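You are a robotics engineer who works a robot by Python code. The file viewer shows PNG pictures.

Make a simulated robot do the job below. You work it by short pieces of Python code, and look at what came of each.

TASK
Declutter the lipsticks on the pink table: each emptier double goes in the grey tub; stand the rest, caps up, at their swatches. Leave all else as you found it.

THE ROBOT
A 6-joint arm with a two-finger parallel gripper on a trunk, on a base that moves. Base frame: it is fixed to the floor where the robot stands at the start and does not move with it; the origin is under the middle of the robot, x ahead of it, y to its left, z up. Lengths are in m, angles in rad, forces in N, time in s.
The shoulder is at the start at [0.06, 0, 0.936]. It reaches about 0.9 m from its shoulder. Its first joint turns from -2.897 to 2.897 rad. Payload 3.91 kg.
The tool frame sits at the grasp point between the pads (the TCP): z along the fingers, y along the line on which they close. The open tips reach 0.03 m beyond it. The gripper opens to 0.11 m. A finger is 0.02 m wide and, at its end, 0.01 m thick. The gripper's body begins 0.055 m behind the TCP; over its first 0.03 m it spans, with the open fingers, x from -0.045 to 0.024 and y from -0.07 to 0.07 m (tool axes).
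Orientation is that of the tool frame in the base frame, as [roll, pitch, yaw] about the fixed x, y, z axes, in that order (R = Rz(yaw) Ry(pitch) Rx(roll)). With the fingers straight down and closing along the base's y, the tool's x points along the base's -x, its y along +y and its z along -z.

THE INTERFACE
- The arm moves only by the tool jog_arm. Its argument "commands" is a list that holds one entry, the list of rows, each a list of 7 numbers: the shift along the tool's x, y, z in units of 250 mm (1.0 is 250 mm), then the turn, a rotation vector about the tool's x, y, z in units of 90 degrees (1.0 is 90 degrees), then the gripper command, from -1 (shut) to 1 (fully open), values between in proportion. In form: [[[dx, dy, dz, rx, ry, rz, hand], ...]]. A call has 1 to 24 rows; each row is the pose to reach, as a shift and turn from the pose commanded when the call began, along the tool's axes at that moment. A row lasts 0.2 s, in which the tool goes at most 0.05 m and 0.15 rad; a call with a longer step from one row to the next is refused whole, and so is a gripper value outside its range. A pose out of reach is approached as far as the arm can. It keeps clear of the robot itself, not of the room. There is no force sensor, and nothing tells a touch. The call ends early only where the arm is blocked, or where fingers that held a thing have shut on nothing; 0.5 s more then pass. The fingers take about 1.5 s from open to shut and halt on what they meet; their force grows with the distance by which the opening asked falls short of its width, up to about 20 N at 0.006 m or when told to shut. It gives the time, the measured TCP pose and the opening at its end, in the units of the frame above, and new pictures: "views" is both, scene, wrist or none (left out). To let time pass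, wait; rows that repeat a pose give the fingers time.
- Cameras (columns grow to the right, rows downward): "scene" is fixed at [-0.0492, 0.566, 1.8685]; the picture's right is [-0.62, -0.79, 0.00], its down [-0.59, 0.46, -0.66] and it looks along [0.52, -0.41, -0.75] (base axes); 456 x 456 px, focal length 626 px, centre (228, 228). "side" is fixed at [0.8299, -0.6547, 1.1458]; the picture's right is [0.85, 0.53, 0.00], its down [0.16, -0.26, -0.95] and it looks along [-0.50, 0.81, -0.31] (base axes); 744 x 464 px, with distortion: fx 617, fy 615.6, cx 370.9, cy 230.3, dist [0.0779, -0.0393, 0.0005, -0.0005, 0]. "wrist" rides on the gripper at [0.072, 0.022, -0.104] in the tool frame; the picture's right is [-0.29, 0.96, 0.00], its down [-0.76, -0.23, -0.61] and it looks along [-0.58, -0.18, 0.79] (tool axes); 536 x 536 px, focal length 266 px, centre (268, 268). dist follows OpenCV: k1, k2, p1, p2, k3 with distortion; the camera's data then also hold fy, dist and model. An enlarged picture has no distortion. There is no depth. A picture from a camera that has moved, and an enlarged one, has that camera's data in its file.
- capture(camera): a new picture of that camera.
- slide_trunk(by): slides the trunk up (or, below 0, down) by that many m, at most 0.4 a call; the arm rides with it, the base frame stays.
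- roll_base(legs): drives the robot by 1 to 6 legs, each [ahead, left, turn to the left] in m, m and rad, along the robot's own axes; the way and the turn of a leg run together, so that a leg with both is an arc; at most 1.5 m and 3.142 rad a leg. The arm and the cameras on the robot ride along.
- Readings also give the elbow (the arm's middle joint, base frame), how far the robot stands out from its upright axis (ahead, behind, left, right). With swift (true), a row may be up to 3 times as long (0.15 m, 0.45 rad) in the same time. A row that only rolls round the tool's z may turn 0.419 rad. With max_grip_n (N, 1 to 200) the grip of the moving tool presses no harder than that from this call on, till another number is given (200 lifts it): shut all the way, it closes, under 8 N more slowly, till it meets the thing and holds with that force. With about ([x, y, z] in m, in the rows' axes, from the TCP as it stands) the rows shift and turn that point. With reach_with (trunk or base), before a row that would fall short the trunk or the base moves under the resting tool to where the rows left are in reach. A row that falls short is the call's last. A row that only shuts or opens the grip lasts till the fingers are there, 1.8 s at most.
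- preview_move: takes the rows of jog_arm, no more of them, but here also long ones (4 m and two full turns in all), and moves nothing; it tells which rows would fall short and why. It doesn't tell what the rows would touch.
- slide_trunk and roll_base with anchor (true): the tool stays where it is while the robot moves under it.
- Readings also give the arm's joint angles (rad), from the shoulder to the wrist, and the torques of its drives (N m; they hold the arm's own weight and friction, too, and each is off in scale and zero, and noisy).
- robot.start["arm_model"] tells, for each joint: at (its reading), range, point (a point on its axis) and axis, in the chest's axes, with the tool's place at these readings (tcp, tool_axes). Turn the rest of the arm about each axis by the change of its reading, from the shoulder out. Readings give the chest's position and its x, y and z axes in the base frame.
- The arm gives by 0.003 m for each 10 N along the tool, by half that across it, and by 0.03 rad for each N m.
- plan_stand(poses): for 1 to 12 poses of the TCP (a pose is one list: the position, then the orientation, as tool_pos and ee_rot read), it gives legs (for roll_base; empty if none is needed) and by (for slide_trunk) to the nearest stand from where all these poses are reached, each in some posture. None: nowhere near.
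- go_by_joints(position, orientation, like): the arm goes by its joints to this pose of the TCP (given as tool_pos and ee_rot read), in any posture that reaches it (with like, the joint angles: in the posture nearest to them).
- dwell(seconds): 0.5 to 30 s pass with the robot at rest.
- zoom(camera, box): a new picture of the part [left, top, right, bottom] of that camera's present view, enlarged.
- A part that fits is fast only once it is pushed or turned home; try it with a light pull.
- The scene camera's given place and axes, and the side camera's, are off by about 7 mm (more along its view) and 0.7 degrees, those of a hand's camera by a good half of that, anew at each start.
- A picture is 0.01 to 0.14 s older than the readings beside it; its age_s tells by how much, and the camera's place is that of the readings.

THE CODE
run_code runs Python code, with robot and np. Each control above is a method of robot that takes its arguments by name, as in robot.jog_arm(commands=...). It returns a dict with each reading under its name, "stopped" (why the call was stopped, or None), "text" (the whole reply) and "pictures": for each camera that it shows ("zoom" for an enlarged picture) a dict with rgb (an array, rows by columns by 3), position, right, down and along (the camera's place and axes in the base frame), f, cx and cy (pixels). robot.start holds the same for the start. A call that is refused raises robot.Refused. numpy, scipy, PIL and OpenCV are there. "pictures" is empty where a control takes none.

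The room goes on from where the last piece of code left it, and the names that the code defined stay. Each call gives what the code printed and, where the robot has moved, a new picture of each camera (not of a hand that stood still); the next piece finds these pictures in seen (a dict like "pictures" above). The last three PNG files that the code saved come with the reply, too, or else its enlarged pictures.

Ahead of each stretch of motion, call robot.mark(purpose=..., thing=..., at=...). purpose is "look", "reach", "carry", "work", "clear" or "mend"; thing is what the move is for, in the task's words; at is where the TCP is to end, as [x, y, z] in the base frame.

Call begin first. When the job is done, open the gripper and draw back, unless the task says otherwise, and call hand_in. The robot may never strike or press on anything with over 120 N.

Request:
begin()

```text
The code runs in /workdir/runs/start0.
t: 0.0
tool_pos: [0.2811, -0.2573, 1.0495]
ee_rot: [3.141, -0.001, -3.14]
finger_gap: 0.1101
joint angles: [0.859, 0.091, 0.0, 1.524, 0.0, 1.527, -0.859]
joint torques: [-0.15, -7.43, -0.21, -7.78, -0.02, 0.02, 0.08]
elbow: [0.062, -0.0058, 1.3012]
trunk travel left (down, up): [-0.376, 0.214]
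robot x, y, heading: [-0.0004, 0.0007, 0.002]
stands out: [0.335, 0.296, 0.296, 0.326]
chest position: [-0.0001, -0.0, 0.9357]
chest axes: [[1.0, 0.0, -0.0001], [0.0, 1.0, 0.0], [0.0001, 0.0, 1.0]]
at 0 s; pictures: scene, wrist, side
```

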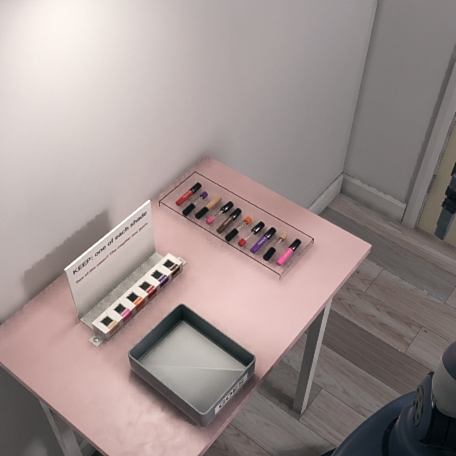

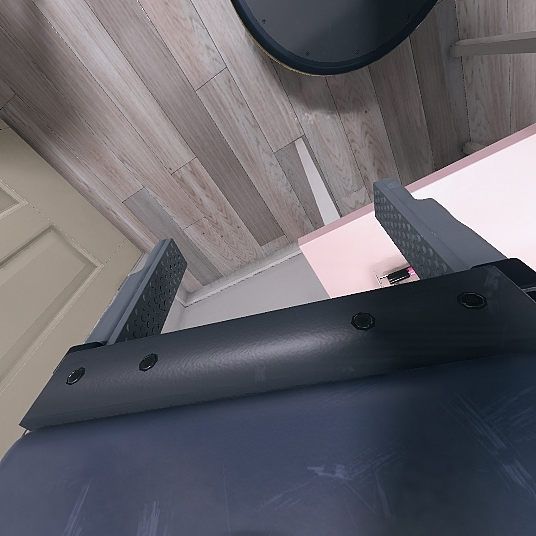

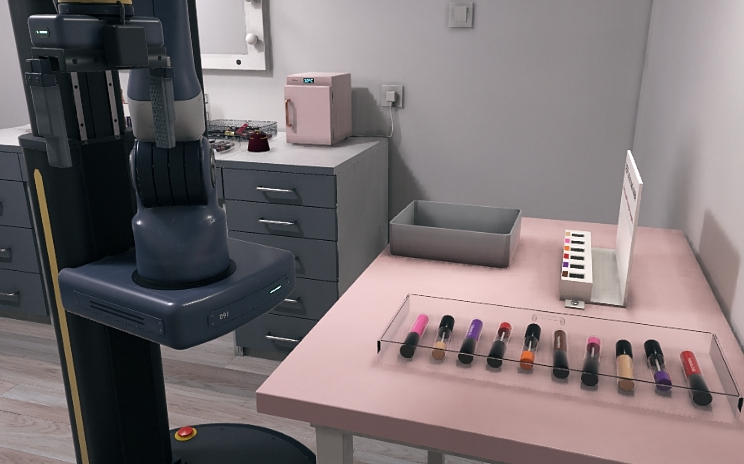

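```python
from PIL import Image
import json
print({k:(v if k not in('pictures','text') else None) for k,v in robot.start.items()})
def save(p,name):
    Image.fromarray(p['rgb']).save(name)
def Z(cam,box,name):
    r=robot.zoom(camera=cam,box=box); p=r['pictures']['zoom']; save(p,name); print(name,p['rgb'].shape,{k:v for k,v in p.items() if k!='rgb'}); return p
z1=Z('scene',[150,150,325,300],'z1.png')
z2=Z('scene',[55,190,205,355],'z2.png')
z3=Z('side',[365,270,744,430],'z3.png')
```

```text
{'stopped': None, 'text': None, 't': 0.0, 'tool_pos': [0.2811, -0.2573, 1.0495], 'ee_rot': [3.141, -0.001, -3.14], 'finger_gap': 0.1101, 'joint angles': [0.859, 0.091, 0.0, 1.524, 0.0, 1.527, -0.859], 'joint torques': [-0.15, -7.43, -0.21, -7.78, -0.02, 0.02, 0.08], 'elbow': [0.062, -0.0058, 1.3012], 'trunk travel left (down, up)': [-0.376, 0.214], 'robot x, y, heading': [-0.0004, 0.0007, 0.002], 'stands out': [0.335, 0.296, 0.296, 0.326], 'chest position': [-0.0001, -0.0, 0.9357], 'chest axes': [[1.0, 0.0, -0.0001], [0.0, 1.0, 0.0], [0.0001, 0.0, 1.0]], 'pictures': None, 'arm_model': {'at': [0.85923, 0.09093, 0.0, 1.52367, 0.0, 1.52716, -0.85923], 'range': [[-2.86234, 2.86234], [-1.46608, 2.05949], [0.0, 0.0], [0.03491, 2.6529], [-2.86234, 2.86234], [-2.00713, 2.00713], [-3.00197, 3.00197]], 'point': [[0.06, 0.0, -0.1655], [0.0599, 0.0, 0.0002], [0.0664, -0.0075, 0.1089], [0.062, -0.0024, 0.3654], [0.1313, -0.0828, 0.3307], [0.2803, -0.2557, 0.3207], [0.2803, -0.2557, 0.2507]], 'axis': [[0.0001, 0.0, -1.0], [0.7573, 0.653, 0.0001], [0.0, 0.0, 0.0], [0.7573, 0.653, 0.0001], [0.6524, -0.7566, -0.0437], [0.7573, 0.653, 0.0], [0.0, 0.0, -1.0]], 'slides': [False, False, False, False, False, False, False], 'tcp': [0.2803, -0.2557, 0.1157], 'tool_axes': [[-1.0, -0.0001, 0.0], [-0.0001, 1.0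, 0.0], [0.0, 0.0, -1.0]]}}
z1.png (456, 456, 3) {'position': array([-0.0492,  0.566 ,  1.8685]), 'right': array([-0.6192, -0.7852,  0.    ]), 'down': array([-0.5894,  0.4648, -0.6608]), 'along': array([ 0.5189, -0.4092, -0.7506]), 'f': 1632.3, 'cx': 203.2, 'cy': 235.8, 'age_s': 0.023}
z2.png (456, 456, 3) {'position': array([-0.0492,  0.566 ,  1.8685]), 'right': array([-0.6192, -0.7852,  0.    ]), 'down': array([-0.5894,  0.4648, -0.6608]), 'along': array([ 0.5189, -0.4092, -0.7506]), 'f': 1731.2, 'cx': 498.8, 'cy': 105.0, 'age_s': 0.023}
z3.png (462, 744, 3) {'position': array([ 0.8299, -0.6547,  1.1458]), 'right': array([0.8499, 0.5269, 0.    ]), 'down': array([ 0.1626, -0.2623, -0.9512]), 'along': array([-0.5012,  0.8085, -0.3086]), 'f': 1237.3, 'cx': 11.8, 'cy': -6.7, 'age_s': 0.046}
at 0 s; pictures: z1.png, z2.png, z3.png
```

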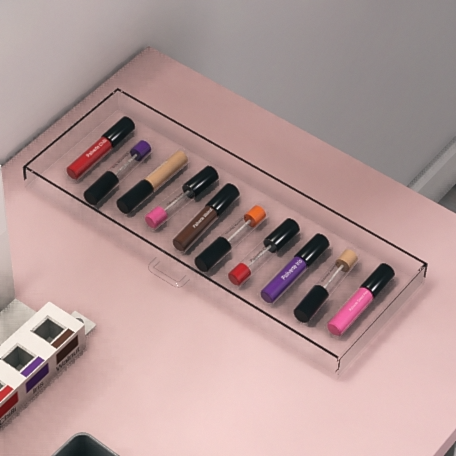

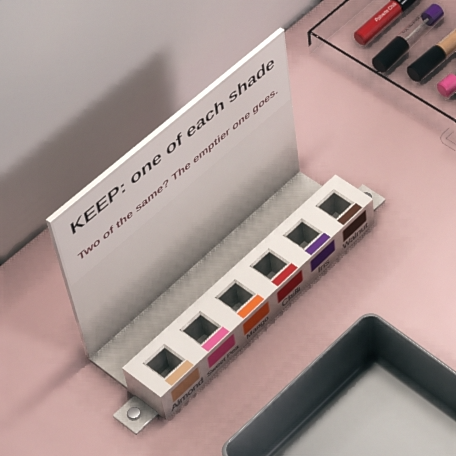

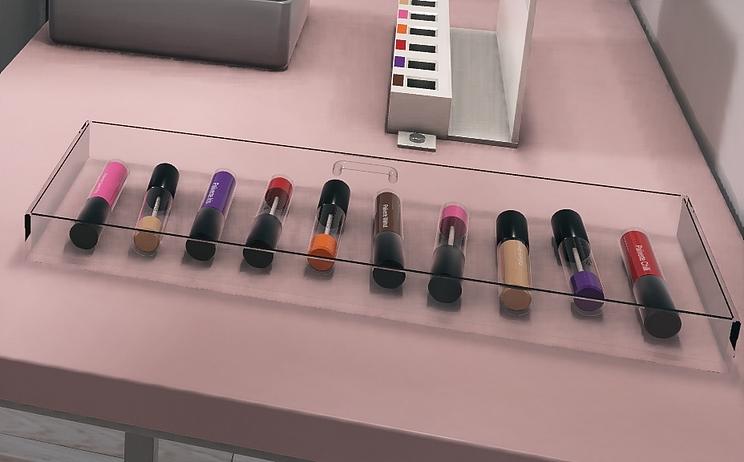

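```python
z4=Z('side',[365,280,490,390],'z1.png')
z5=Z('side',[490,290,615,400],'z2.png')
z6=Z('side',[619,310,744,430],'z3.png')
```

```text
z1.png (462, 744, 3) {'position': array([ 0.8299, -0.6547,  1.1458]), 'right': array([0.8499, 0.5269, 0.    ]), 'down': array([ 0.1626, -0.2623, -0.9512]), 'along': array([-0.5012,  0.8085, -0.3086]), 'f': 2600.6, 'cx': 134.2, 'cy': -209.3, 'age_s': 0.046}
z2.png (462, 744, 3) {'position': array([ 0.8299, -0.6547,  1.1458]), 'right': array([0.8499, 0.5269, 0.    ]), 'down': array([ 0.1626, -0.2623, -0.9512]), 'along': array([-0.5012,  0.8085, -0.3086]), 'f': 2600.6, 'cx': -385.9, 'cy': -249.3, 'age_s': 0.046}
z3.png (462, 744, 3) {'position': array([ 0.8299, -0.6547,  1.1458]), 'right': array([0.8499, 0.5269, 0.    ]), 'down': array([ 0.1626, -0.2623, -0.9512]), 'along': array([-0.5012,  0.8085, -0.3086]), 'f': 2401.6, 'cx': -720.7, 'cy': -303.8, 'age_s': 0.046}
at 0 s; pictures: z1.png, z2.png, z3.png
```

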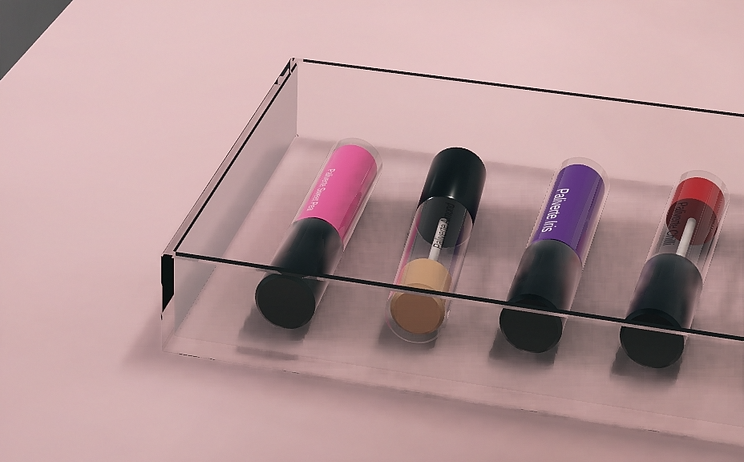

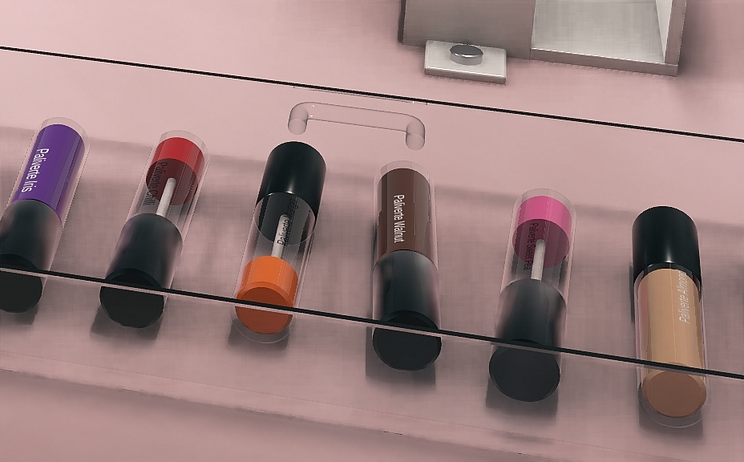

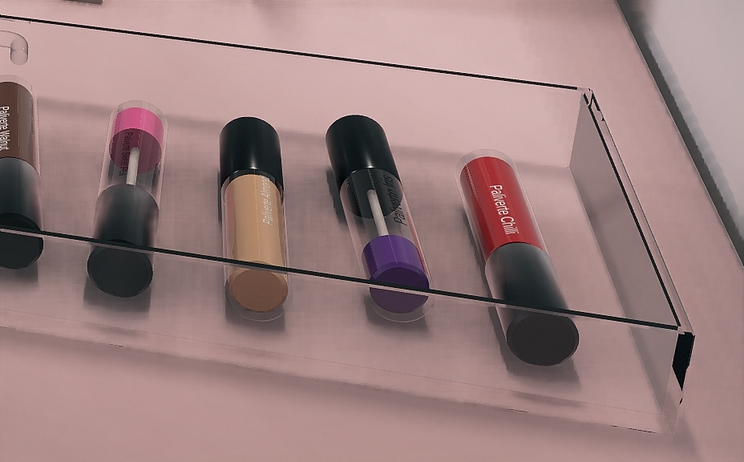

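```python
s1=Z('scene',[155,165,235,245],'z1.png')
s2=Z('scene',[200,190,280,270],'z2.png')
s3=Z('scene',[240,210,320,290],'z3.png')
```

```text
z1.png (456, 456, 3) {'position': array([-0.0492,  0.566 ,  1.8685]), 'right': array([-0.6192, -0.7852,  0.    ]), 'down': array([-0.5894,  0.4648, -0.6608]), 'along': array([ 0.5189, -0.4092, -0.7506]), 'f': 3570.6, 'cx': 416.1, 'cy': 359.1, 'age_s': 0.023}
z2.png (456, 456, 3) {'position': array([-0.0492,  0.566 ,  1.8685]), 'right': array([-0.6192, -0.7852,  0.    ]), 'down': array([-0.5894,  0.4648, -0.6608]), 'along': array([ 0.5189, -0.4092, -0.7506]), 'f': 3570.6, 'cx': 159.6, 'cy': 216.6, 'age_s': 0.023}
z3.png (456, 456, 3) {'position': array([-0.0492,  0.566 ,  1.8685]), 'right': array([-0.6192, -0.7852,  0.    ]), 'down': array([-0.5894,  0.4648, -0.6608]), 'along': array([ 0.5189, -0.4092, -0.7506]), 'f': 3570.6, 'cx': -68.4, 'cy': 102.6, 'age_s': 0.023}
at 0 s; pictures: z1.png, z2.png, z3.png
```

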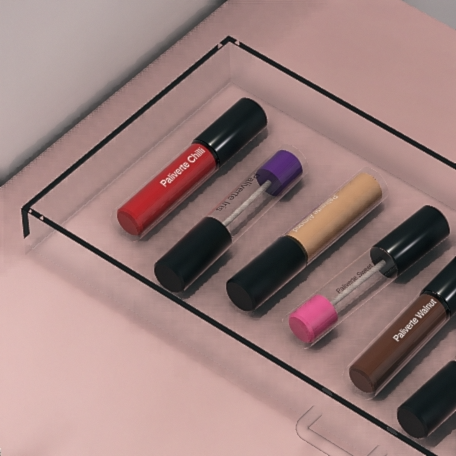

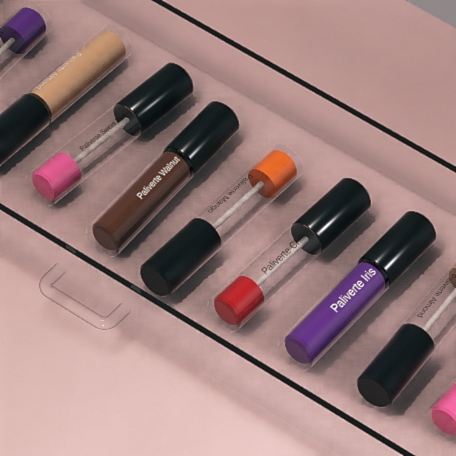

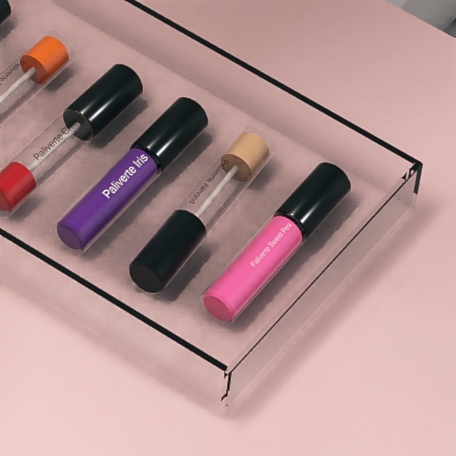

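```python
r1=Z('scene',[82,275,158,351],'z1.png')
r2=Z('scene',[118,240,194,316],'z2.png')
r3=Z('side',[520,220,660,315],'z3.png')
```

```text
z1.png (456, 456, 3) {'position': array([-0.0492,  0.566 ,  1.8685]), 'right': array([-0.6192, -0.7852,  0.    ]), 'down': array([-0.5894,  0.4648, -0.6608]), 'along': array([ 0.5189, -0.4092, -0.7506]), 'f': 3758.5, 'cx': 876.0, 'cy': -282.0, 'age_s': 0.023}
z2.png (456, 456, 3) {'position': array([-0.0492,  0.566 ,  1.8685]), 'right': array([-0.6192, -0.7852,  0.    ]), 'down': array([-0.5894,  0.4648, -0.6608]), 'along': array([ 0.5189, -0.4092, -0.7506]), 'f': 3758.5, 'cx': 660.0, 'cy': -72.0, 'age_s': 0.023}
z3.png (462, 744, 3) {'position': array([ 0.8299, -0.6547,  1.1458]), 'right': array([0.8499, 0.5269, 0.    ]), 'down': array([ 0.1626, -0.2623, -0.9512]), 'along': array([-0.5012,  0.8085, -0.3086]), 'f': 3008.1, 'cx': -684.5, 'cy': 50.1, 'age_s': 0.046}
at 0 s; pictures: z1.png, z2.png, z3.png
```

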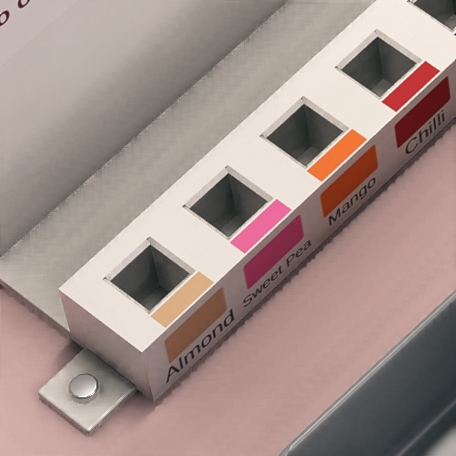

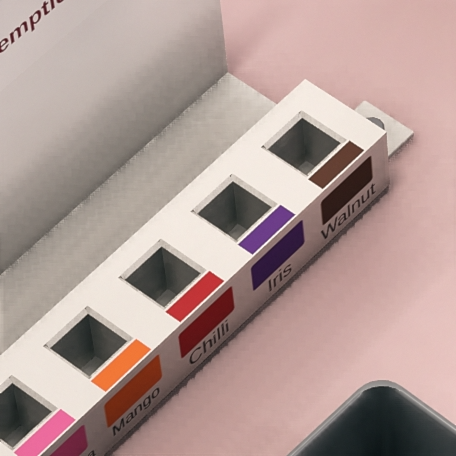

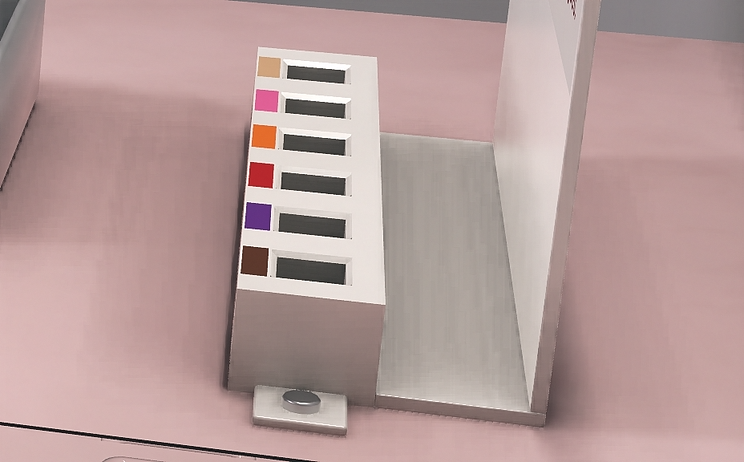

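```python
np.set_printoptions(precision=4,suppress=True,linewidth=160)
def ray(p,uv):
    d=np.array(p['along'])+np.array(p['right'])*(uv[0]-p['cx'])/p['f']+np.array(p['down'])*(uv[1]-p['cy'])/p.get('fy',p['f'])
    return np.array(p['position']),d/np.linalg.norm(d)
def tri(*obs):
    A=np.zeros((3,3));b=np.zeros(3);R=[ray(p,uv) for p,uv in obs]
    for o,d in R:
        M=np.eye(3)-np.outer(d,d);A+=M;b+=M@o
    X=np.linalg.solve(A,b)
    return X,[round(float(np.linalg.norm(np.cross(X-o,d))),4) for o,d in R]
def onz(p,uv,z):
    o,d=ray(p,uv);return o+d*(z-o[2])/d[2]
def proj(p,X):
    v=np.array(X)-p['position'];w=v@p['along']
    return np.stack([p['cx']+p['f']*(v@p['right'])/w,p['cy']+p['f']*(v@p['down'])/w],-1)
pairs={
'rack top -x+y':((r1,(142,351)),(r3,(258,47))),
'rack top +x+y':((r1,(59,288)),(r3,(377,57))),
'rack top +x-y':((r2,(305,79)),(r3,(385,305))),
'rack top -x-y':((r2,(386,133)),(r3,(237,288))),
'rack bot -x-y':((r2,(389,188)),(r3,(228,389))),
'tab +x-y':((r2,(367,100)),(r3,(346,427))),
'tab -x-y':((r2,(414,132)),(r3,(252,417))),
'box top -x+y':((s3,(227,371)),(z4,(293,60))),
'box top -x-y':((s3,(420,163)),(z4,(165,255))),
'box top +x+y':((s1,(25,209)),(z6,(590,90))),
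'box top +x-y':((s1,(229,38)),(z6,(690,332))),
'box bot -x-y':((s3,(417,203)),(z4,(165,349))),
}
for k,o in pairs.items(): print(k,*tri(*o))
sc=robot.capture(camera='scene')['pictures']['scene']
sd=robot.capture(camera='side')['pictures']['side']
print({k:v for k,v in sd.items() if k!='rgb'})
t1=Z('scene',[120,295,265,440],'z1.png')
t2=Z('side',[370,140,690,330],'z2.png')
t3=Z('side',[240,330,400,440],'z3.png')
```

```text
rack top -x+y [0.5934 0.3508 0.832 ] [0.0068, 0.0068]
rack top +x+y [0.6305 0.3599 0.8323] [0.0065, 0.0065]
rack top +x-y [0.6835 0.1426 0.8306] [0.0059, 0.0059]
rack top -x-y [0.6461 0.1338 0.8303] [0.006, 0.006]
rack bot -x-y [0.6461 0.1346 0.7996] [0.0059, 0.0059]
tab +x-y [0.6815 0.1191 0.8029] [0.0057, 0.0057]
tab -x-y [0.6587 0.1139 0.8025] [0.0064, 0.0064]
box top -x+y [ 0.4953 -0.0094  0.8261] [0.0076, 0.0076]
box top -x-y [ 0.5255 -0.1346  0.825 ] [0.0074, 0.0074]
box top +x+y [0.8259 0.0726 0.8278] [0.0042, 0.0042]
box top +x-y [ 0.8568 -0.0517  0.8263] [0.0041, 0.0041]
box bot -x-y [ 0.5263 -0.1368  0.7988] [0.0069, 0.0069]
{'position': array([ 0.8299, -0.6547,  1.1458]), 'right': array([0.8499, 0.5269, 0.    ]), 'down': array([ 0.1626, -0.2623, -0.9512]), 'along': array([-0.5012,  0.8085, -0.3086]), 'f': 617.0, 'cx': 370.9, 'cy': 230.3, 'fy': 615.6, 'dist': array([ 0.0779, -0.0393,  0.0005, -0.0005,  0.    ]), 'model': 'radial', 'age_s': 0.046}
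z1.png (456, 456, 3) {'position': array([-0.0492,  0.566 ,  1.8685]), 'right': array([-0.6192, -0.7852,  0.    ]), 'down': array([-0.5894,  0.4648, -0.6608]), 'along': array([ 0.5189, -0.4092, -0.7506]), 'f': 1970.0, 'cx': 339.6, 'cy': -210.7, 'age_s': 0.023}
z2.png (462, 744, 3) {'position': array([ 0.8299, -0.6547,  1.1458]), 'right': array([0.8499, 0.5269, 0.    ]), 'down': array([ 0.1626, -0.2623, -0.9512]), 'along': array([-0.5012,  0.8085, -0.3086]), 'f': 1458.6, 'cx': 2.0, 'cy': 219.8, 'age_s': 0.046}
z3.png (462, 744, 3) {'position': array([ 0.8299, -0.6547,  1.1458]), 'right': array([0.8499, 0.5269, 0.    ]), 'down': array([ 0.1626, -0.2623, -0.9512]), 'along': array([-0.5012,  0.8085, -0.3086]), 'f': 2614.2, 'cx': 586.1, 'cy': -421.0, 'age_s': 0.046}
at 0 s; pictures: z1.png, z2.png, z3.png
```

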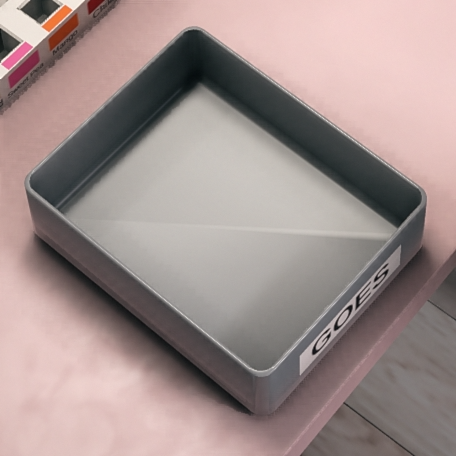

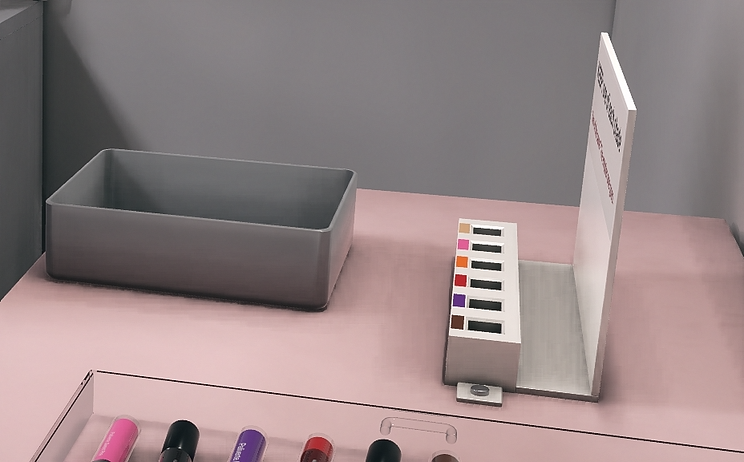

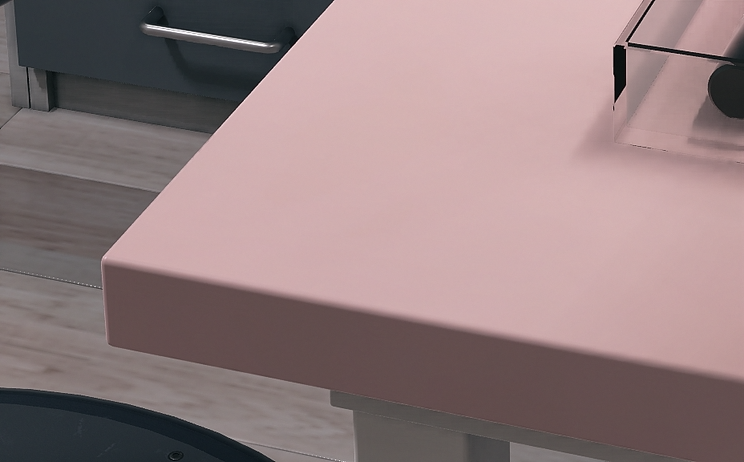

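```python
g1=Z('side',[0,0,210,175],'z1.png')
g2=Z('side',[30,110,190,180],'z2.png')
w0=robot.capture(camera='wrist')['pictures']['wrist']
print({k:v for k,v in w0.items() if k!='rgb'})
g3=Z('side',[40,120,330,380],'z3.png')
th=np.radians(13.8);U=np.array([np.cos(th),np.sin(th),0]);V=np.array([-np.sin(th),np.cos(th),0]);K=np.array([0,0,1.])
uv=lambda X: np.array([X@U,X@V,X[2]])
pairs2={
'table corner':((sc,(372,246)),(t3,(103,260))),
'sign top -y':((z2,(283,28)),(t2,(632,110))),
'sign top +y':((z2,(48,220)),(t2,(604,33))),
'tub +x-y':((t1,(190,27)),(t2,(329,231))),
'tub -x-y':((t1,(426,194)),(t2,(47,203))),
'tub -x+y':((t1,(262,376)),(t2,(105,149))),
'tub +x+y':((t1,(25,182)),(t2,(355,171))),
}
for k,o in {**pairs,**pairs2}.items():
    X,e=tri(*o);print(k,X,uv(X),e)
for q in [(208,157),(0,325),(0,362),(200,456)]: print(q,onz(sc,q,0.8),uv(onz(sc,q,0.8)))
for q in [(298,413),(343,192),(400,222)]: print(q,onz(sc,q,0.0),uv(onz(sc,q,0.0)))
```

```text
z1.png (462, 744, 3) {'position': array([ 0.8299, -0.6547,  1.1458]), 'right': array([0.8499, 0.5269, 0.    ]), 'down': array([ 0.1626, -0.2623, -0.9512]), 'along': array([-0.5012,  0.8085, -0.3086]), 'f': 1642.6, 'cx': 1001.7, 'cy': 606.2, 'age_s': 0.046}
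z2.png (462, 744, 3) {'position': array([ 0.8299, -0.6547,  1.1458]), 'right': array([0.8499, 0.5269, 0.    ]), 'down': array([ 0.1626, -0.2623, -0.9512]), 'along': array([-0.5012,  0.8085, -0.3086]), 'f': 2965.3, 'cx': 1605.2, 'cy': 636.9, 'age_s': 0.046}
{'position': array([ 0.2092, -0.2347,  1.1559]), 'right': array([0.2904, 0.9569, 0.0015]), 'down': array([ 0.7592, -0.2314,  0.6084]), 'along': array([ 0.5825, -0.1755, -0.7936]), 'f': 266.2, 'cx': 268.0, 'cy': 268.0, 'age_s': 0.033}
z3.png (462, 744, 3) {'position': array([ 0.8299, -0.6547,  1.1458]), 'right': array([0.8499, 0.5269, 0.    ]), 'down': array([ 0.1626, -0.2623, -0.9512]), 'along': array([-0.5012,  0.8085, -0.3086]), 'f': 1097.6, 'cx': 669.3, 'cy': 196.1, 'age_s': 0.046}
rack top -x+y [0.5934 0.3508 0.832 ] [0.6599 0.1991 0.832 ] [0.0068, 0.0068]
rack top +x+y [0.6305 0.3599 0.8323] [0.6981 0.1991 0.8323] [0.0065, 0.0065]
rack top +x-y [0.6835 0.1426 0.8306] [ 0.6978 -0.0246  0.8306] [0.0059, 0.0059]
rack top -x-y [0.6461 0.1338 0.8303] [ 0.6593 -0.0242  0.8303] [0.006, 0.006]
rack bot -x-y [0.6461 0.1346 0.7996] [ 0.6596 -0.0234  0.7996] [0.0059, 0.0059]
tab +x-y [0.6815 0.1191 0.8029] [ 0.6903 -0.0469  0.8029] [0.0057, 0.0057]
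tab -x-y [0.6587 0.1139 0.8025] [ 0.6668 -0.0465  0.8025] [0.0064, 0.0064]
box top -x+y [ 0.4953 -0.0094  0.8261] [ 0.4788 -0.1273  0.8261] [0.0076, 0.0076]
box top -x-y [ 0.5255 -0.1346  0.825 ] [ 0.4782 -0.256   0.825 ] [0.0074, 0.0074]
box top +x+y [0.8259 0.0726 0.8278] [ 0.8194 -0.1265  0.8278] [0.0042, 0.0042]
box top +x-y [ 0.8568 -0.0517  0.8263] [ 0.8197 -0.2546  0.8263] [0.0041, 0.0041]
box bot -x-y [ 0.5263 -0.1368  0.7988] [ 0.4785 -0.2584  0.7988] [0.0069, 0.0069]
table corner [ 0.4474 -0.2443  0.794 ] [ 0.3762 -0.344   0.794 ] [0.0078, 0.0078]
sign top -y [0.722  0.1515 0.9678] [ 0.7373 -0.0251  0.9678] [0.0047, 0.0047]
sign top +y [0.6693 0.3686 0.969 ] [0.7379 0.1983 0.969 ] [0.0058, 0.0058]
tub +x-y [0.5481 0.206  0.8549] [0.5814 0.0693 0.8549] [0.0064, 0.0064]
tub -x-y [0.3677 0.1637 0.8542] [0.3961 0.0713 0.8542] [0.0081, 0.0081]
tub -x+y [0.3366 0.3057 0.8551] [0.3998 0.2166 0.8551] [0.0083, 0.0083]
tub +x+y [0.5178 0.3448 0.8563] [0.5851 0.2113 0.8563] [0.0065, 0.0065]
(208, 157) [ 0.9083 -0.1247  0.8   ] [ 0.8523 -0.3378  0.8   ]
(0, 325) [0.7689 0.5016 0.8   ] [0.8663 0.3037 0.8   ]
(0, 362) [0.6914 0.5373 0.8   ] [0.7996 0.3569 0.8   ]
(200, 456) [0.3088 0.3451 0.8   ] [0.3822 0.2615 0.8   ]
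(298, 413) [ 0.4954 -0.1446  0.    ] [ 0.4466 -0.2586  0.    ]
(343, 192) [ 1.1021 -0.9549  0.    ] [ 0.8425 -1.1903  0.    ]
(400, 222) [ 0.8408 -1.0138  0.    ] [ 0.5747 -1.1851  0.    ]
at 0 s; pictures: z1.png, z2.png, z3.png
```

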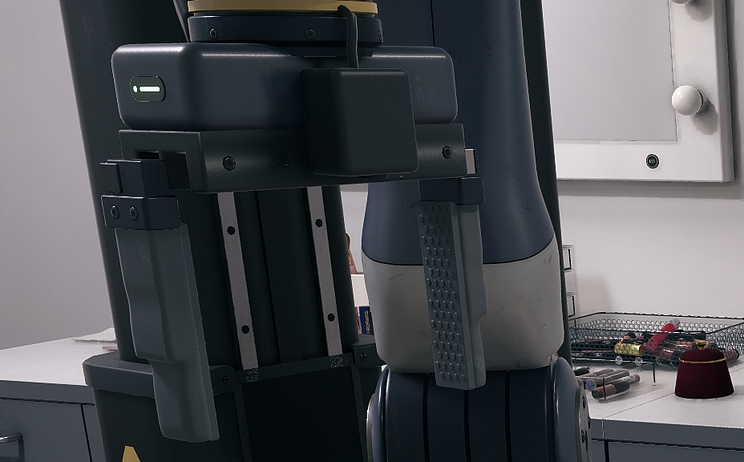

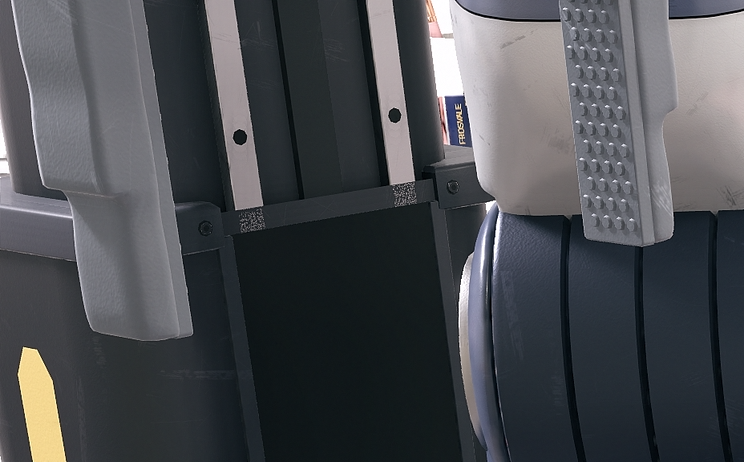

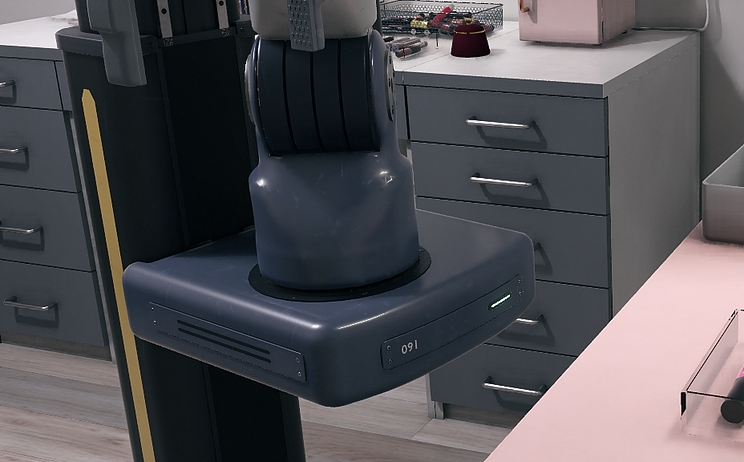

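```python
from scipy.spatial.transform import Rotation as Rot, Slerp
from scipy.optimize import least_squares
for q in [(333,322),(530,238),(128,264)]: print('shelf',onz(g3,q,0.768))
# lipstick ends in scene zooms: (+v end face centre, -v end centre)
L={1:(s3,(219,306),(336,178)),2:(s3,(146,279),(256,146)),3:(s3,(71,236),(193,112)),4:(s2,(228,311),(356,193)),5:(s2,(155,280),(287,162)),
6:(s2,(105,238),(225,116)),7:(s2,(45,188),(178,78)),8:(s1,(241,296),(370,187)),9:(s1,(170,276),(291,161)),10:(s1,(129,223),(253,113))}
for k,(p,a,b) in L.items():
    A=uv(onz(p,a,0.812));B=uv(onz(p,b,0.812));print(k,A,B,np.linalg.norm(A-B).round(4),np.degrees(np.arctan2(A[0]-B[0],A[1]-B[1])).round(1))
am=robot.start['arm_model']
q0=np.array(am['at']);PT=np.array(am['point']);AX=np.array(am['axis']);RNG=np.array(am['range'])
def fk(q):
    R=np.eye(3);t=np.zeros(3);pts=[]
    for i in range(7):
        pts.append(R@PT[i]+t)
        if i==2: continue
        Ri=Rot.from_rotvec(AX[i]/np.linalg.norm(AX[i])*(q[i]-q0[i])).as_matrix()
        t=R@(PT[i]-Ri@PT[i])+t;R=R@Ri
    return R@np.array(am['tcp'])+t,R@np.array(am['tool_axes']).T,np.array(pts)
idx=[0,1,3,4,5,6]
def ik(p,R,chest,head,qi):
    Rc=Rot.from_euler('z',head).as_matrix();pl=Rc.T@(p-chest);Rl=Rc.T@R
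    def f(x):
        q=np.zeros(7);q[idx]=x;a,b,_=fk(q)
        return np.r_[a-pl,0.3*Rot.from_matrix(b@Rl.T).as_rotvec()]
    s=least_squares(f,np.clip(qi[idx],RNG[idx,0]+1e-3,RNG[idx,1]-1e-3),bounds=(RNG[idx,0],RNG[idx,1]));q=np.zeros(7);q[idx]=s.x
    return q,np.linalg.norm(s.fun)
W=lambda u,v,z: u*U+v*V+z*K
def ori(az,tilt):
    # az: direction (deg from +u) of tool -x when tilt=0 ; tilt>0 swings the fingers toward that direction
    return Rot.from_euler('z',th+np.radians(az)).as_matrix()@Rot.from_euler('y',-np.radians(tilt)).as_matrix()@np.diag([-1,1,-1.])
def tcp(g,R,d=0.024): return g-R[:,2]*d
tasks={'p2':(W(.54,-.19,.812),ori(90,0)),'p9':(W(.76,-.19,.812),ori(90,0)),'p9up':(W(.76,-.19,.88),ori(90,0)),'tub':(W(.49,.14,.812),ori(90,0)),
'p8':(W(.725,-.185,.812),ori(90,-25)),'p5':(W(.635,-.185,.812),ori(90,-45)),'p1':(W(.51,-.2,.812),ori(-90,-45)),'p10':(W(.79,-.2,.812),ori(-90,-45)),'p10up':(W(.78,-.2,.87),ori(-90,-45)),
'hA':(W(.68,.178,.85),ori(-40,65)),'hS':(W(.68,.14,.85),ori(0,45)),'hW':(W(.68,0,.85),ori(0,45)),'hWup':(W(.68,0,.90),ori(0,45))}
for bu,bv,dz in [(.14,-.08,0),(.14,-.12,0),(.14,-.12,-.06),(.15,-.16,-0.03)]:
    print('stand',bu,bv,dz)
    for k,(g,R) in tasks.items():
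        q,e=ik(tcp(g,R),R,W(bu,bv,0.9357+dz),th,np.array([0,.6,0,1.3,0,1.2,0]));print('  ',k,q.round(2),round(e,4))
```

```text
shelf [ 0.1579 -0.0967  0.768 ]
shelf [0.1696 0.1467 0.768 ]
shelf [-0.106  -0.1073  0.768 ]
1 [ 0.5115 -0.1583  0.812 ] [ 0.5118 -0.2377  0.812 ] 0.0795 -0.2
2 [ 0.5407 -0.1519  0.812 ] [ 0.5455 -0.2322  0.812 ] 0.0804 -3.4
3 [ 0.5755 -0.1514  0.812 ] [ 0.575  -0.2315  0.812 ] 0.0801 0.3
4 [ 0.6086 -0.1501  0.812 ] [ 0.6054 -0.2299  0.812 ] 0.0798 2.3
5 [ 0.6404 -0.1452  0.812 ] [ 0.6369 -0.2264  0.812 ] 0.0813 2.5
6 [ 0.6691 -0.1502  0.812 ] [ 0.6716 -0.2311  0.812 ] 0.081 -1.7
7 [ 0.7043 -0.1561  0.812 ] [ 0.6996 -0.2362  0.812 ] 0.0802 3.4
8 [ 0.7351 -0.1556  0.812 ] [ 0.7321 -0.2349  0.812 ] 0.0794 2.2
9 [ 0.7646 -0.1464  0.812 ] [ 0.7673 -0.2266  0.812 ] 0.0802 -1.9
10 [ 0.797  -0.1585  0.812 ] [ 0.7977 -0.2386  0.812 ] 0.0801 -0.5
stand 0.14 -0.08 0
   p2 [ 0.31  0.42  0.    1.85  0.    0.87 -1.88] 0.0
   p9 [ 0.19  0.9   0.    1.03  0.    1.22 -1.76] 0.0
   p9up [ 0.19  0.83  0.    0.94  0.    1.37 -1.76] 0.0
   tub [-0.65  0.43  0.    1.83  0.    0.88 -0.92] 0.0
   p8 [ 0.02  0.82  0.    1.25 -0.49  1.11 -1.36] 0.0
   p5 [-0.13  0.72  0.    1.62 -0.89  1.13 -0.91] 0.0
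   p1 [0.74 0.69 0.   1.69 0.56 1.39 0.55] 0.0
   p10 [0.45 1.24 0.   0.57 0.7  1.7  1.09] 0.0
   p10up [0.45 1.14 0.   0.59 0.71 1.76 1.13] 0.0
   hA [-0.88  0.9   0.    1.36 -1.22  1.31  2.22] 0.0
   hS [-0.61  0.54  0.    1.78 -1.28  0.43  1.71] 0.0
   hW [-0.25  0.43  0.    1.97 -1.73  0.18  1.91] 0.0
   hWup [-0.25  0.31  0.    1.93 -0.9   0.22  1.06] 0.0
stand 0.14 -0.12 0
   p2 [ 0.2   0.4   0.    1.89  0.    0.86 -1.77] 0.0
   p9 [ 0.12  0.88  0.    1.06  0.    1.2  -1.69] 0.0
   p9up [ 0.12  0.81  0.    0.98  0.    1.36 -1.69] 0.0
   tub [-0.73  0.49  0.    1.75  0.    0.91 -0.84] 0.0
   p8 [-0.06  0.82  0.    1.25 -0.48  1.15 -1.29] 0.0
   p5 [-0.22  0.73  0.    1.59 -0.84  1.19 -0.87] 0.0
   p1 [0.66 0.64 0.   1.78 0.61 1.33 0.57] 0.0
   p10 [0.39 1.18 0.   0.69 0.71 1.62 1.09] 0.0
   p10up [0.4  1.08 0.   0.71 0.72 1.68 1.14] 0.0
   hA [-0.93  0.97  0.    1.23 -1.18  1.37  2.17] 0.0
   hS [-0.69  0.59  0.    1.7  -1.2   0.5   1.68] 0.0
   hW [-0.36  0.45  0.    1.94 -1.55  0.25  1.81] 0.0
   hWup [-0.36  0.33  0.    1.89 -1.    0.3   1.24] 0.0
stand 0.14 -0.12 -0.06
   p2 [ 0.2   0.28  0.    1.81  0.    1.05 -1.77] 0.0
   p9 [ 0.12  0.81  0.    0.99  0.    1.34 -1.69] 0.0
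   p9up [ 0.12  0.77  0.    0.86  0.    1.51 -1.69] 0.0
   tub [-0.73  0.38  0.    1.68  0.    1.08 -0.84] 0.0
   p8 [-0.06  0.74  0.    1.19 -0.46  1.27 -1.36] 0.0
   p5 [-0.22  0.62  0.    1.56 -0.8   1.29 -0.99] 0.0
   p1 [0.66 0.51 0.   1.74 0.6  1.46 0.66] 0.0
   p10 [0.39 1.11 0.   0.64 0.72 1.71 1.16] 0.0
   p10up [0.4  1.03 0.   0.63 0.73 1.79 1.23] 0.0
   hA [-0.93  0.87  0.    1.21 -1.16  1.41  2.05] 0.0
   hS [-0.69  0.48  0.    1.65 -0.96  0.58  1.39] 0.0
   hW [-0.36  0.31  0.    1.88 -0.92  0.32  1.15] 0.0
   hWup [-0.36  0.22  0.    1.8  -0.63  0.44  0.85] 0.0
stand 0.15 -0.16 -0.03
   p2 [ 0.09  0.3   0.    1.9   0.    0.94 -1.66] 0.0
   p9 [ 0.05  0.81  0.    1.09  0.    1.24 -1.63] 0.0
   p9up [ 0.05  0.74  0.    0.99  0.    1.41 -1.63] 0.0
   tub [-0.82  0.48  0.    1.65  0.    1.02 -0.75] 0.0
   p8 [-0.14  0.76  0.    1.25 -0.46  1.23 -1.25] 0.0
   p5 [-0.31  0.68  0.    1.58 -0.78  1.29 -0.88] 0.0
   p1 [0.59 0.51 0.   1.87 0.65 1.33 0.63] 0.0
   p10 [0.33 1.07 0.   0.82 0.73 1.57 1.11] 0.0
   p10up [0.34 0.97 0.   0.82 0.73 1.64 1.17] 0.0
   hA [-0.99  0.98  0.    1.1  -1.13  1.46  2.07] 0.0
   hS [-0.77  0.57  0.    1.61 -1.04  0.61  1.55] 0.0
   hW [-0.48  0.39  0.    1.89 -1.2   0.36  1.53] 0.0
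   hWup [-0.48  0.29  0.    1.83 -0.87  0.44  1.17] 0.0
at 0 s; pictures: none, as the robot has not moved
```

```python
wa=Z('wrist',[275,120,435,300],'z1.png')
wb=Z('wrist',[125,215,225,315],'z2.png')
lg=Z('scene',[270,230,390,430],'z3.png')
def pose(r): return np.array(r['tool_pos']),Rot.from_euler('xyz',r['ee_rot']).as_matrix()
P0,R0=pose(robot.start)
for sx in(-1,1):
  for sy in(-1,1):
    X=P0+R0@np.array([sx*.01,sy*.055,.03]);print(sx,sy,proj(wa if sy>0 else wb,X),proj(g2,X))
```

```text
z1.png (536, 536, 3) {'position': array([ 0.2092, -0.2347,  1.1559]), 'right': array([0.2904, 0.9569, 0.0015]), 'down': array([ 0.7592, -0.2314,  0.6084]), 'along': array([ 0.5825, -0.1755, -0.7936]), 'f': 792.8, 'cx': 8.9, 'cy': 440.7, 'age_s': 0.033}
z2.png (536, 536, 3) {'position': array([ 0.2092, -0.2347,  1.1559]), 'right': array([0.2904, 0.9569, 0.0015]), 'down': array([ 0.7592, -0.2314,  0.6084]), 'along': array([ 0.5825, -0.1755, -0.7936]), 'f': 1427.0, 'cx': 766.5, 'cy': 284.1, 'age_s': 0.033}
z3.png (456, 456, 3) {'position': array([-0.0492,  0.566 ,  1.8685]), 'right': array([-0.6192, -0.7852,  0.    ]), 'down': array([-0.5894,  0.4648, -0.6608]), 'along': array([ 0.5189, -0.4092, -0.7506]), 'f': 1428.2, 'cx': -4.6, 'cy': -4.6, 'age_s': 0.023}
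-1 -1 [340.611  260.2035] [200.9181 347.1707]
-1 1 [297.0407 290.8354] [640.1287 258.206 ]
1 -1 [256.436  121.4571] [139.7924 335.7925]
1 1 [287.8799 191.425 ] [580.5387 249.6045]
at 0 s; pictures: z1.png, z2.png, z3.png
```

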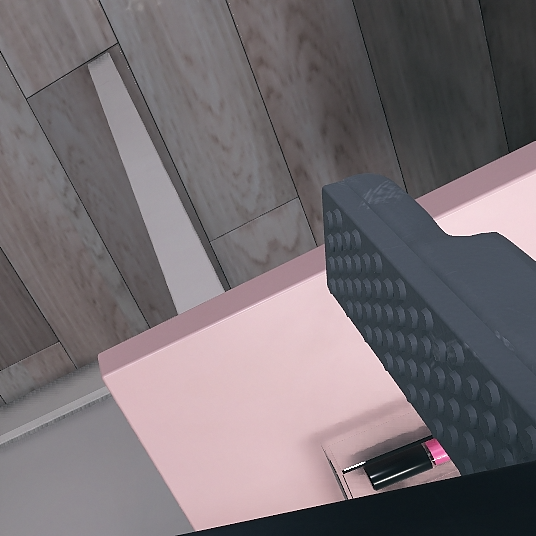

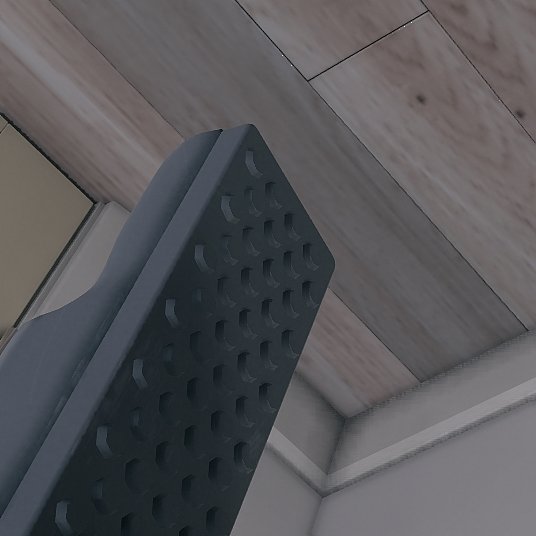

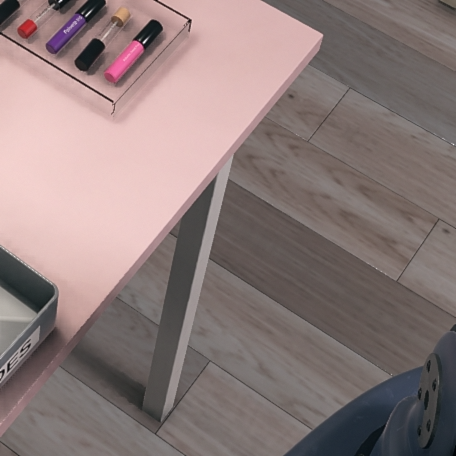

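```python
for q in [(87,64),(108,53)]: print('leg',uv(onz(wa,q,0)))
for q in [(143,408),(162,421),(172,410)]: print('leg',uv(onz(lg,q,0)))
# ---- bundle adjustment ----
def adj(p,e):
    Rc=np.stack([p['right'],p['down'],p['along']],1)
    uu,_,vv=np.linalg.svd(Rc);Rc=uu@vv
    R2=Rc@Rot.from_rotvec(e[3:]).as_matrix()
    q=dict(p);q['position']=p['position']+Rc@e[:3];q['right'],q['down'],q['along']=R2.T;return q
OBS=[]  # (cam,pic,pointname,uv,sigma_px)
KN=[]   # (cam,pic,X,uv,sigma_px)
for k,((pa,a),(pb,b)) in {**pairs,**pairs2}.items():
    if k.startswith('tub') or k.startswith('tab '): continue
    s=1.5 if k.startswith('rack') else 3
    OBS+= [('scene',pa,k,a,s),('side',pb,k,b,s)]
OBS+=[('wrist',wa,'table corner',(102,377),2),('scene',lg,'table corner',(324,35),2)]
T=lambda P,R,x,y,z:P+R@np.array([x,y,z])
KN+=[('wrist',wb,T(P0,R0,-.01,-.055,.03),(337,262),5),('wrist',wb,T(P0,R0,.01,-.055,.03),(253,121),5),
('wrist',wa,T(P0,R0,-.01,.055,.03),(328,287),3),('wrist',wa,T(P0,R0,.01,.055,.03),(322,185),3),
('side',g2,T(P0,R0,-.01,-.055,.03),(193,336),4),('side',g2,T(P0,R0,-.01,.055,.03),(642,247),4),('side',g2,T(P0,R0,.01,.055,.03),(583,239),4)]
CAM=['scene','side','wrist']
PRI={'scene':[.006,.006,.010]+[.01]*3,'side':[.006,.006,.010]+[.01]*3,'wrist':[.0035,.0035,.007]+[.006]*3}
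LEVEL=[['rack top -x+y','rack top +x+y','rack top +x-y','rack top -x-y'],['box top -x+y','box top -x-y','box top +x+y','box top +x-y'],['table corner','rack bot -x-y','box bot -x-y']]
E={c:np.zeros(6) for c in CAM};PTS={}
def BA(verbose=True):
    names=sorted({o[2] for o in OBS})
    for n in names:
        if n not in PTS: PTS[n]=tri(*[(adj(o[1],E[o[0]]),o[3]) for o in OBS if o[2]==n])[0]
    x0=np.r_[np.concatenate([E[c] for c in CAM]),np.concatenate([PTS[n] for n in names])]
    def un(x): return {c:x[6*i:6*i+6] for i,c in enumerate(CAM)},{n:x[18+3*i:21+3*i] for i,n in enumerate(names)}
    def f(x):
        e,P=un(x);ca={}
        def A(c,p):
            if id(p) not in ca: ca[id(p)]=adj(p,e[c])
            return ca[id(p)]
        r=[(proj(A(c,p),P[n])-np.array(q))/s for c,p,n,q,s in OBS]+[(proj(A(c,p),X)-np.array(q))/s for c,p,X,q,s in KN]
        r+=[e[c]/np.array(PRI[c]) for c in CAM]
        for g in LEVEL:
            z=np.array([P[n][2] for n in g]);r.append((z-z.mean())/0.0005)
        return np.concatenate(r)
    s=least_squares(f,x0,loss='soft_l1',x_scale=0.01);e,P=un(s.x);E.update(e);PTS.update(P)
    r=f(s.x);C=np.linalg.inv(s.jac.T@s.jac);_,sd=un(np.sqrt(np.diag(C)))
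    if verbose:
        for c in CAM: print(c,E[c])
        for n in names: print(n,uv(P[n]),sd[n])
        for i,o in enumerate(OBS+KN):
            if np.linalg.norm(r[2*i:2*i+2])>1.5: print('res',o[0],o[2],r[2*i:2*i+2]*o[4])
BA()
C=lambda c,p:adj(p,E[c])
zt=PTS['table corner'][2]
for k,(p,a,b) in L.items():
    print(k,uv(onz(C('scene',p),a,zt+.012)),uv(onz(C('scene',p),b,zt+.012)))
```

```text
leg [ 0.4141 -0.3118  0.    ]
leg [ 0.4164 -0.2815  0.    ]
leg [ 0.4672 -0.2596  0.    ]
leg [ 0.4359 -0.2599  0.    ]
leg [ 0.4338 -0.2819  0.    ]
scene [ 0.0071  0.0019  0.0016  0.0012  0.0076 -0.0091]
side [-0.0031  0.0038  0.0027  0.0012  0.0025  0.0042]
wrist [-0.003  -0.0011  0.0082 -0.0013  0.0034 -0.0027]
box bot -x-y [ 0.4719 -0.2679  0.7983] [0.0028 0.0028 0.0023]
box top +x+y [ 0.811  -0.1385  0.8255] [0.0048 0.0044 0.0022]
box top +x-y [ 0.8106 -0.2663  0.8255] [0.0048 0.0042 0.0022]
box top -x+y [ 0.4724 -0.1379  0.8255] [0.0028 0.0028 0.0021]
box top -x-y [ 0.4718 -0.2662  0.8255] [0.0027 0.0025 0.0021]
rack bot -x-y [ 0.6523 -0.0351  0.7977] [0.0039 0.0038 0.0022]
rack top +x+y [0.6913 0.1876 0.828 ] [0.0047 0.0049 0.0022]
rack top +x-y [ 0.6905 -0.0365  0.828 ] [0.0041 0.0039 0.0021]
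rack top -x+y [0.6532 0.1877 0.828 ] [0.0045 0.0048 0.0022]
rack top -x-y [ 0.6523 -0.036   0.8279] [0.0039 0.0038 0.0021]
sign top +y [0.7322 0.1868 0.9633] [0.0052 0.0055 0.0026]
sign top -y [ 0.7311 -0.0376  0.9633] [0.0046 0.0048 0.0022]
table corner [ 0.371  -0.3545  0.7977] [0.002  0.0016 0.0022]
res side [ 0.2912 -0.3123  1.0195] [ 7.0889 -0.3476]
1 [ 0.4987 -0.1716  0.8097] [ 0.4994 -0.2517  0.8097]
2 [ 0.5278 -0.165   0.8097] [ 0.533  -0.2458  0.8097]
3 [ 0.5625 -0.1641  0.8097] [ 0.5625 -0.2449  0.8097]
4 [ 0.5955 -0.1626  0.8097] [ 0.5928 -0.243   0.8097]
5 [ 0.6272 -0.1574  0.8097] [ 0.6242 -0.2392  0.8097]
6 [ 0.6559 -0.1622  0.8097] [ 0.6589 -0.2437  0.8097]
7 [ 0.691  -0.1679  0.8097] [ 0.6867 -0.2486  0.8097]
8 [ 0.7216 -0.1672  0.8097] [ 0.7192 -0.247   0.8097]
9 [ 0.7509 -0.1577  0.8097] [ 0.7541 -0.2383  0.8097]
10 [ 0.7831 -0.1696  0.8097] [ 0.7845 -0.2502  0.8097]
at 0 s; pictures: none, as the robot has not moved
```

```python
from scipy.ndimage import gaussian_filter1d
ST={'P':P0.copy(),'R':R0.copy(),'g':0.11,'r':robot.start}
def path(wps,blend=0.6,speed=1.0):
    # wps: list of (P,R,gap); returns rows of absolute poses on a rounded, eased path
    Ps=[ST['P']]+[w[0] for w in wps];Rs=[ST['R']]+[w[1] for w in wps];Gs=[ST['g']]+[w[2] for w in wps]
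    Q=Rot.from_matrix(np.array(Rs))
    d=[max(np.linalg.norm(Ps[i+1]-Ps[i])/.047,(Q[i].inv()*Q[i+1]).magnitude()/.142,1e-3) for i in range(len(wps))]
    s=np.r_[0,np.cumsum(d)];N=800;t=np.linspace(0,s[-1],N)
    q=Slerp(s,Q)(np.clip(t,0,s[-1])).as_quat()
    for i in range(1,N):
        if q[i]@q[i-1]<0:q[i]*=-1
    X=np.c_[np.stack([np.interp(t,s,np.array(Ps)[:,j]) for j in range(3)],1),q,np.interp(t,s,Gs)]
    if len(wps)>1 and blend>0:
        Xe=np.r_[2*X[0]-X[:0:-1],X,2*X[-1]-X[-2::-1]]
        X[:,:7]=gaussian_filter1d(Xe,min(blend/s[-1]*N,N/5),axis=0)[N-1:2*N-1,:7]
    Qd=Rot.from_quat(X[:,3:7])
    m=np.r_[0,np.cumsum(np.maximum(np.maximum(np.linalg.norm(np.diff(X[:,:3],axis=0),axis=1)/.047,(Qd[:-1].inv()*Qd[1:]).magnitude()/.142),1e-9))]
    n=1
    while True:
        w=np.array([min(1,(i+.8)/2.3,(n-i-.4)/2.6) for i in range(n)])*speed
        if w.sum()>=m[-1]:break
        n+=1
    c=np.cumsum(w)/w.sum()*m[-1];ii=np.clip(np.round(np.interp(c,m,np.arange(N))).astype(int),0,N-1);ii[-1]=N-1
    return [(X[i,:3],Qd[int(i)].as_matrix(),X[i,7]) for i in ii]
def send(rows,**kw):
    for a in range(0,len(rows),24):
        ch=rows[a:a+24];P,R=ST['P'],ST['R']
        cmd=[[*map(float,R.T@(p-P)/.25),*map(float,Rot.from_matrix(R.T@r).as_rotvec()/(np.pi/2)),float(np.clip(g/.055-1,-1,1))] for p,r,g in ch]
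        r=robot.jog_arm(commands=[cmd],**kw)
        ST.update(P=ch[-1][0].copy(),R=ch[-1][1].copy(),g=ch[-1][2],r=r)
        Pm,Rm=pose(r)
        print('t',r['t'],'rows',len(ch),'uv',uv(Pm),'err mm',(uv(Pm-ST['P'])*1e3).round(1),'deg',np.degrees(uv(Rot.from_matrix(Rm@ST['R'].T).as_rotvec())).round(2),'gap',r['finger_gap'],'stopped',r['stopped'])
        print('   q',r['joint angles'],'tq',r['joint torques'],'chest z',r['chest position'][2])
        if r['stopped']: print(r['text']);raise RuntimeError('stopped')
    return r
def go(*wps,blend=.6,speed=1.0,**kw): return send(path(list(wps),blend,speed),**kw)
def mark(p,t,at): robot.mark(purpose=p,thing=t,at=[round(float(x),4) for x in at])
mark('reach','emptier Almond lipstick',W(.53,-.205,.834))
r=robot.roll_base(legs=[[0.142,-0.053,0]]);print(r['text'])
ST['P'],ST['R']=pose(r);ST['R']=np.array(Rot.from_euler('z',r['ee_rot'][2]).as_matrix()@np.diag([1,-1,-1.]));ST['r']=r
r=go((W(.53,-.205,.97),ori(90,0),.04))
```

```text
t: 1.6
tool_pos: [0.4223, -0.308, 1.0512]
ee_rot: [3.141, -0.001, -3.138]
finger_gap: 0.1101
joint angles: [0.859, 0.091, 0.0, 1.524, 0.0, 1.527, -0.859]
joint torques: [-0.17, -6.99, -0.24, -7.93, -0.03, 0.0, 0.1]
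elbow: [0.2002, -0.0543, 1.3016]
trunk travel left (down, up): [-0.376, 0.214]
robot x, y, heading: [0.1428, -0.0523, 0.001]
stands out: [0.335, 0.296, 0.296, 0.326]
chest position: [0.1402, -0.0528, 0.935]
chest axes: [[1.0, 0.0019, -0.0001], [-0.0019, 1.0, 0.0], [0.0001, 0.0, 1.0]]
t 5.4 rows 15 uv [ 0.5298 -0.2071  0.9703] err mm [-0.2 -2.1  0.3] deg [-0.06 -0.21 -0.23] gap 0.0417 stopped None
   q [0.059, 0.213, 0.0, 1.641, 0.002, 1.285, -1.866] tq [0.2, -9.66, -0.33, -7.14, -0.04, 0.02, 0.11] chest z 0.935
at 5 s; pictures: scene, wrist, side
```

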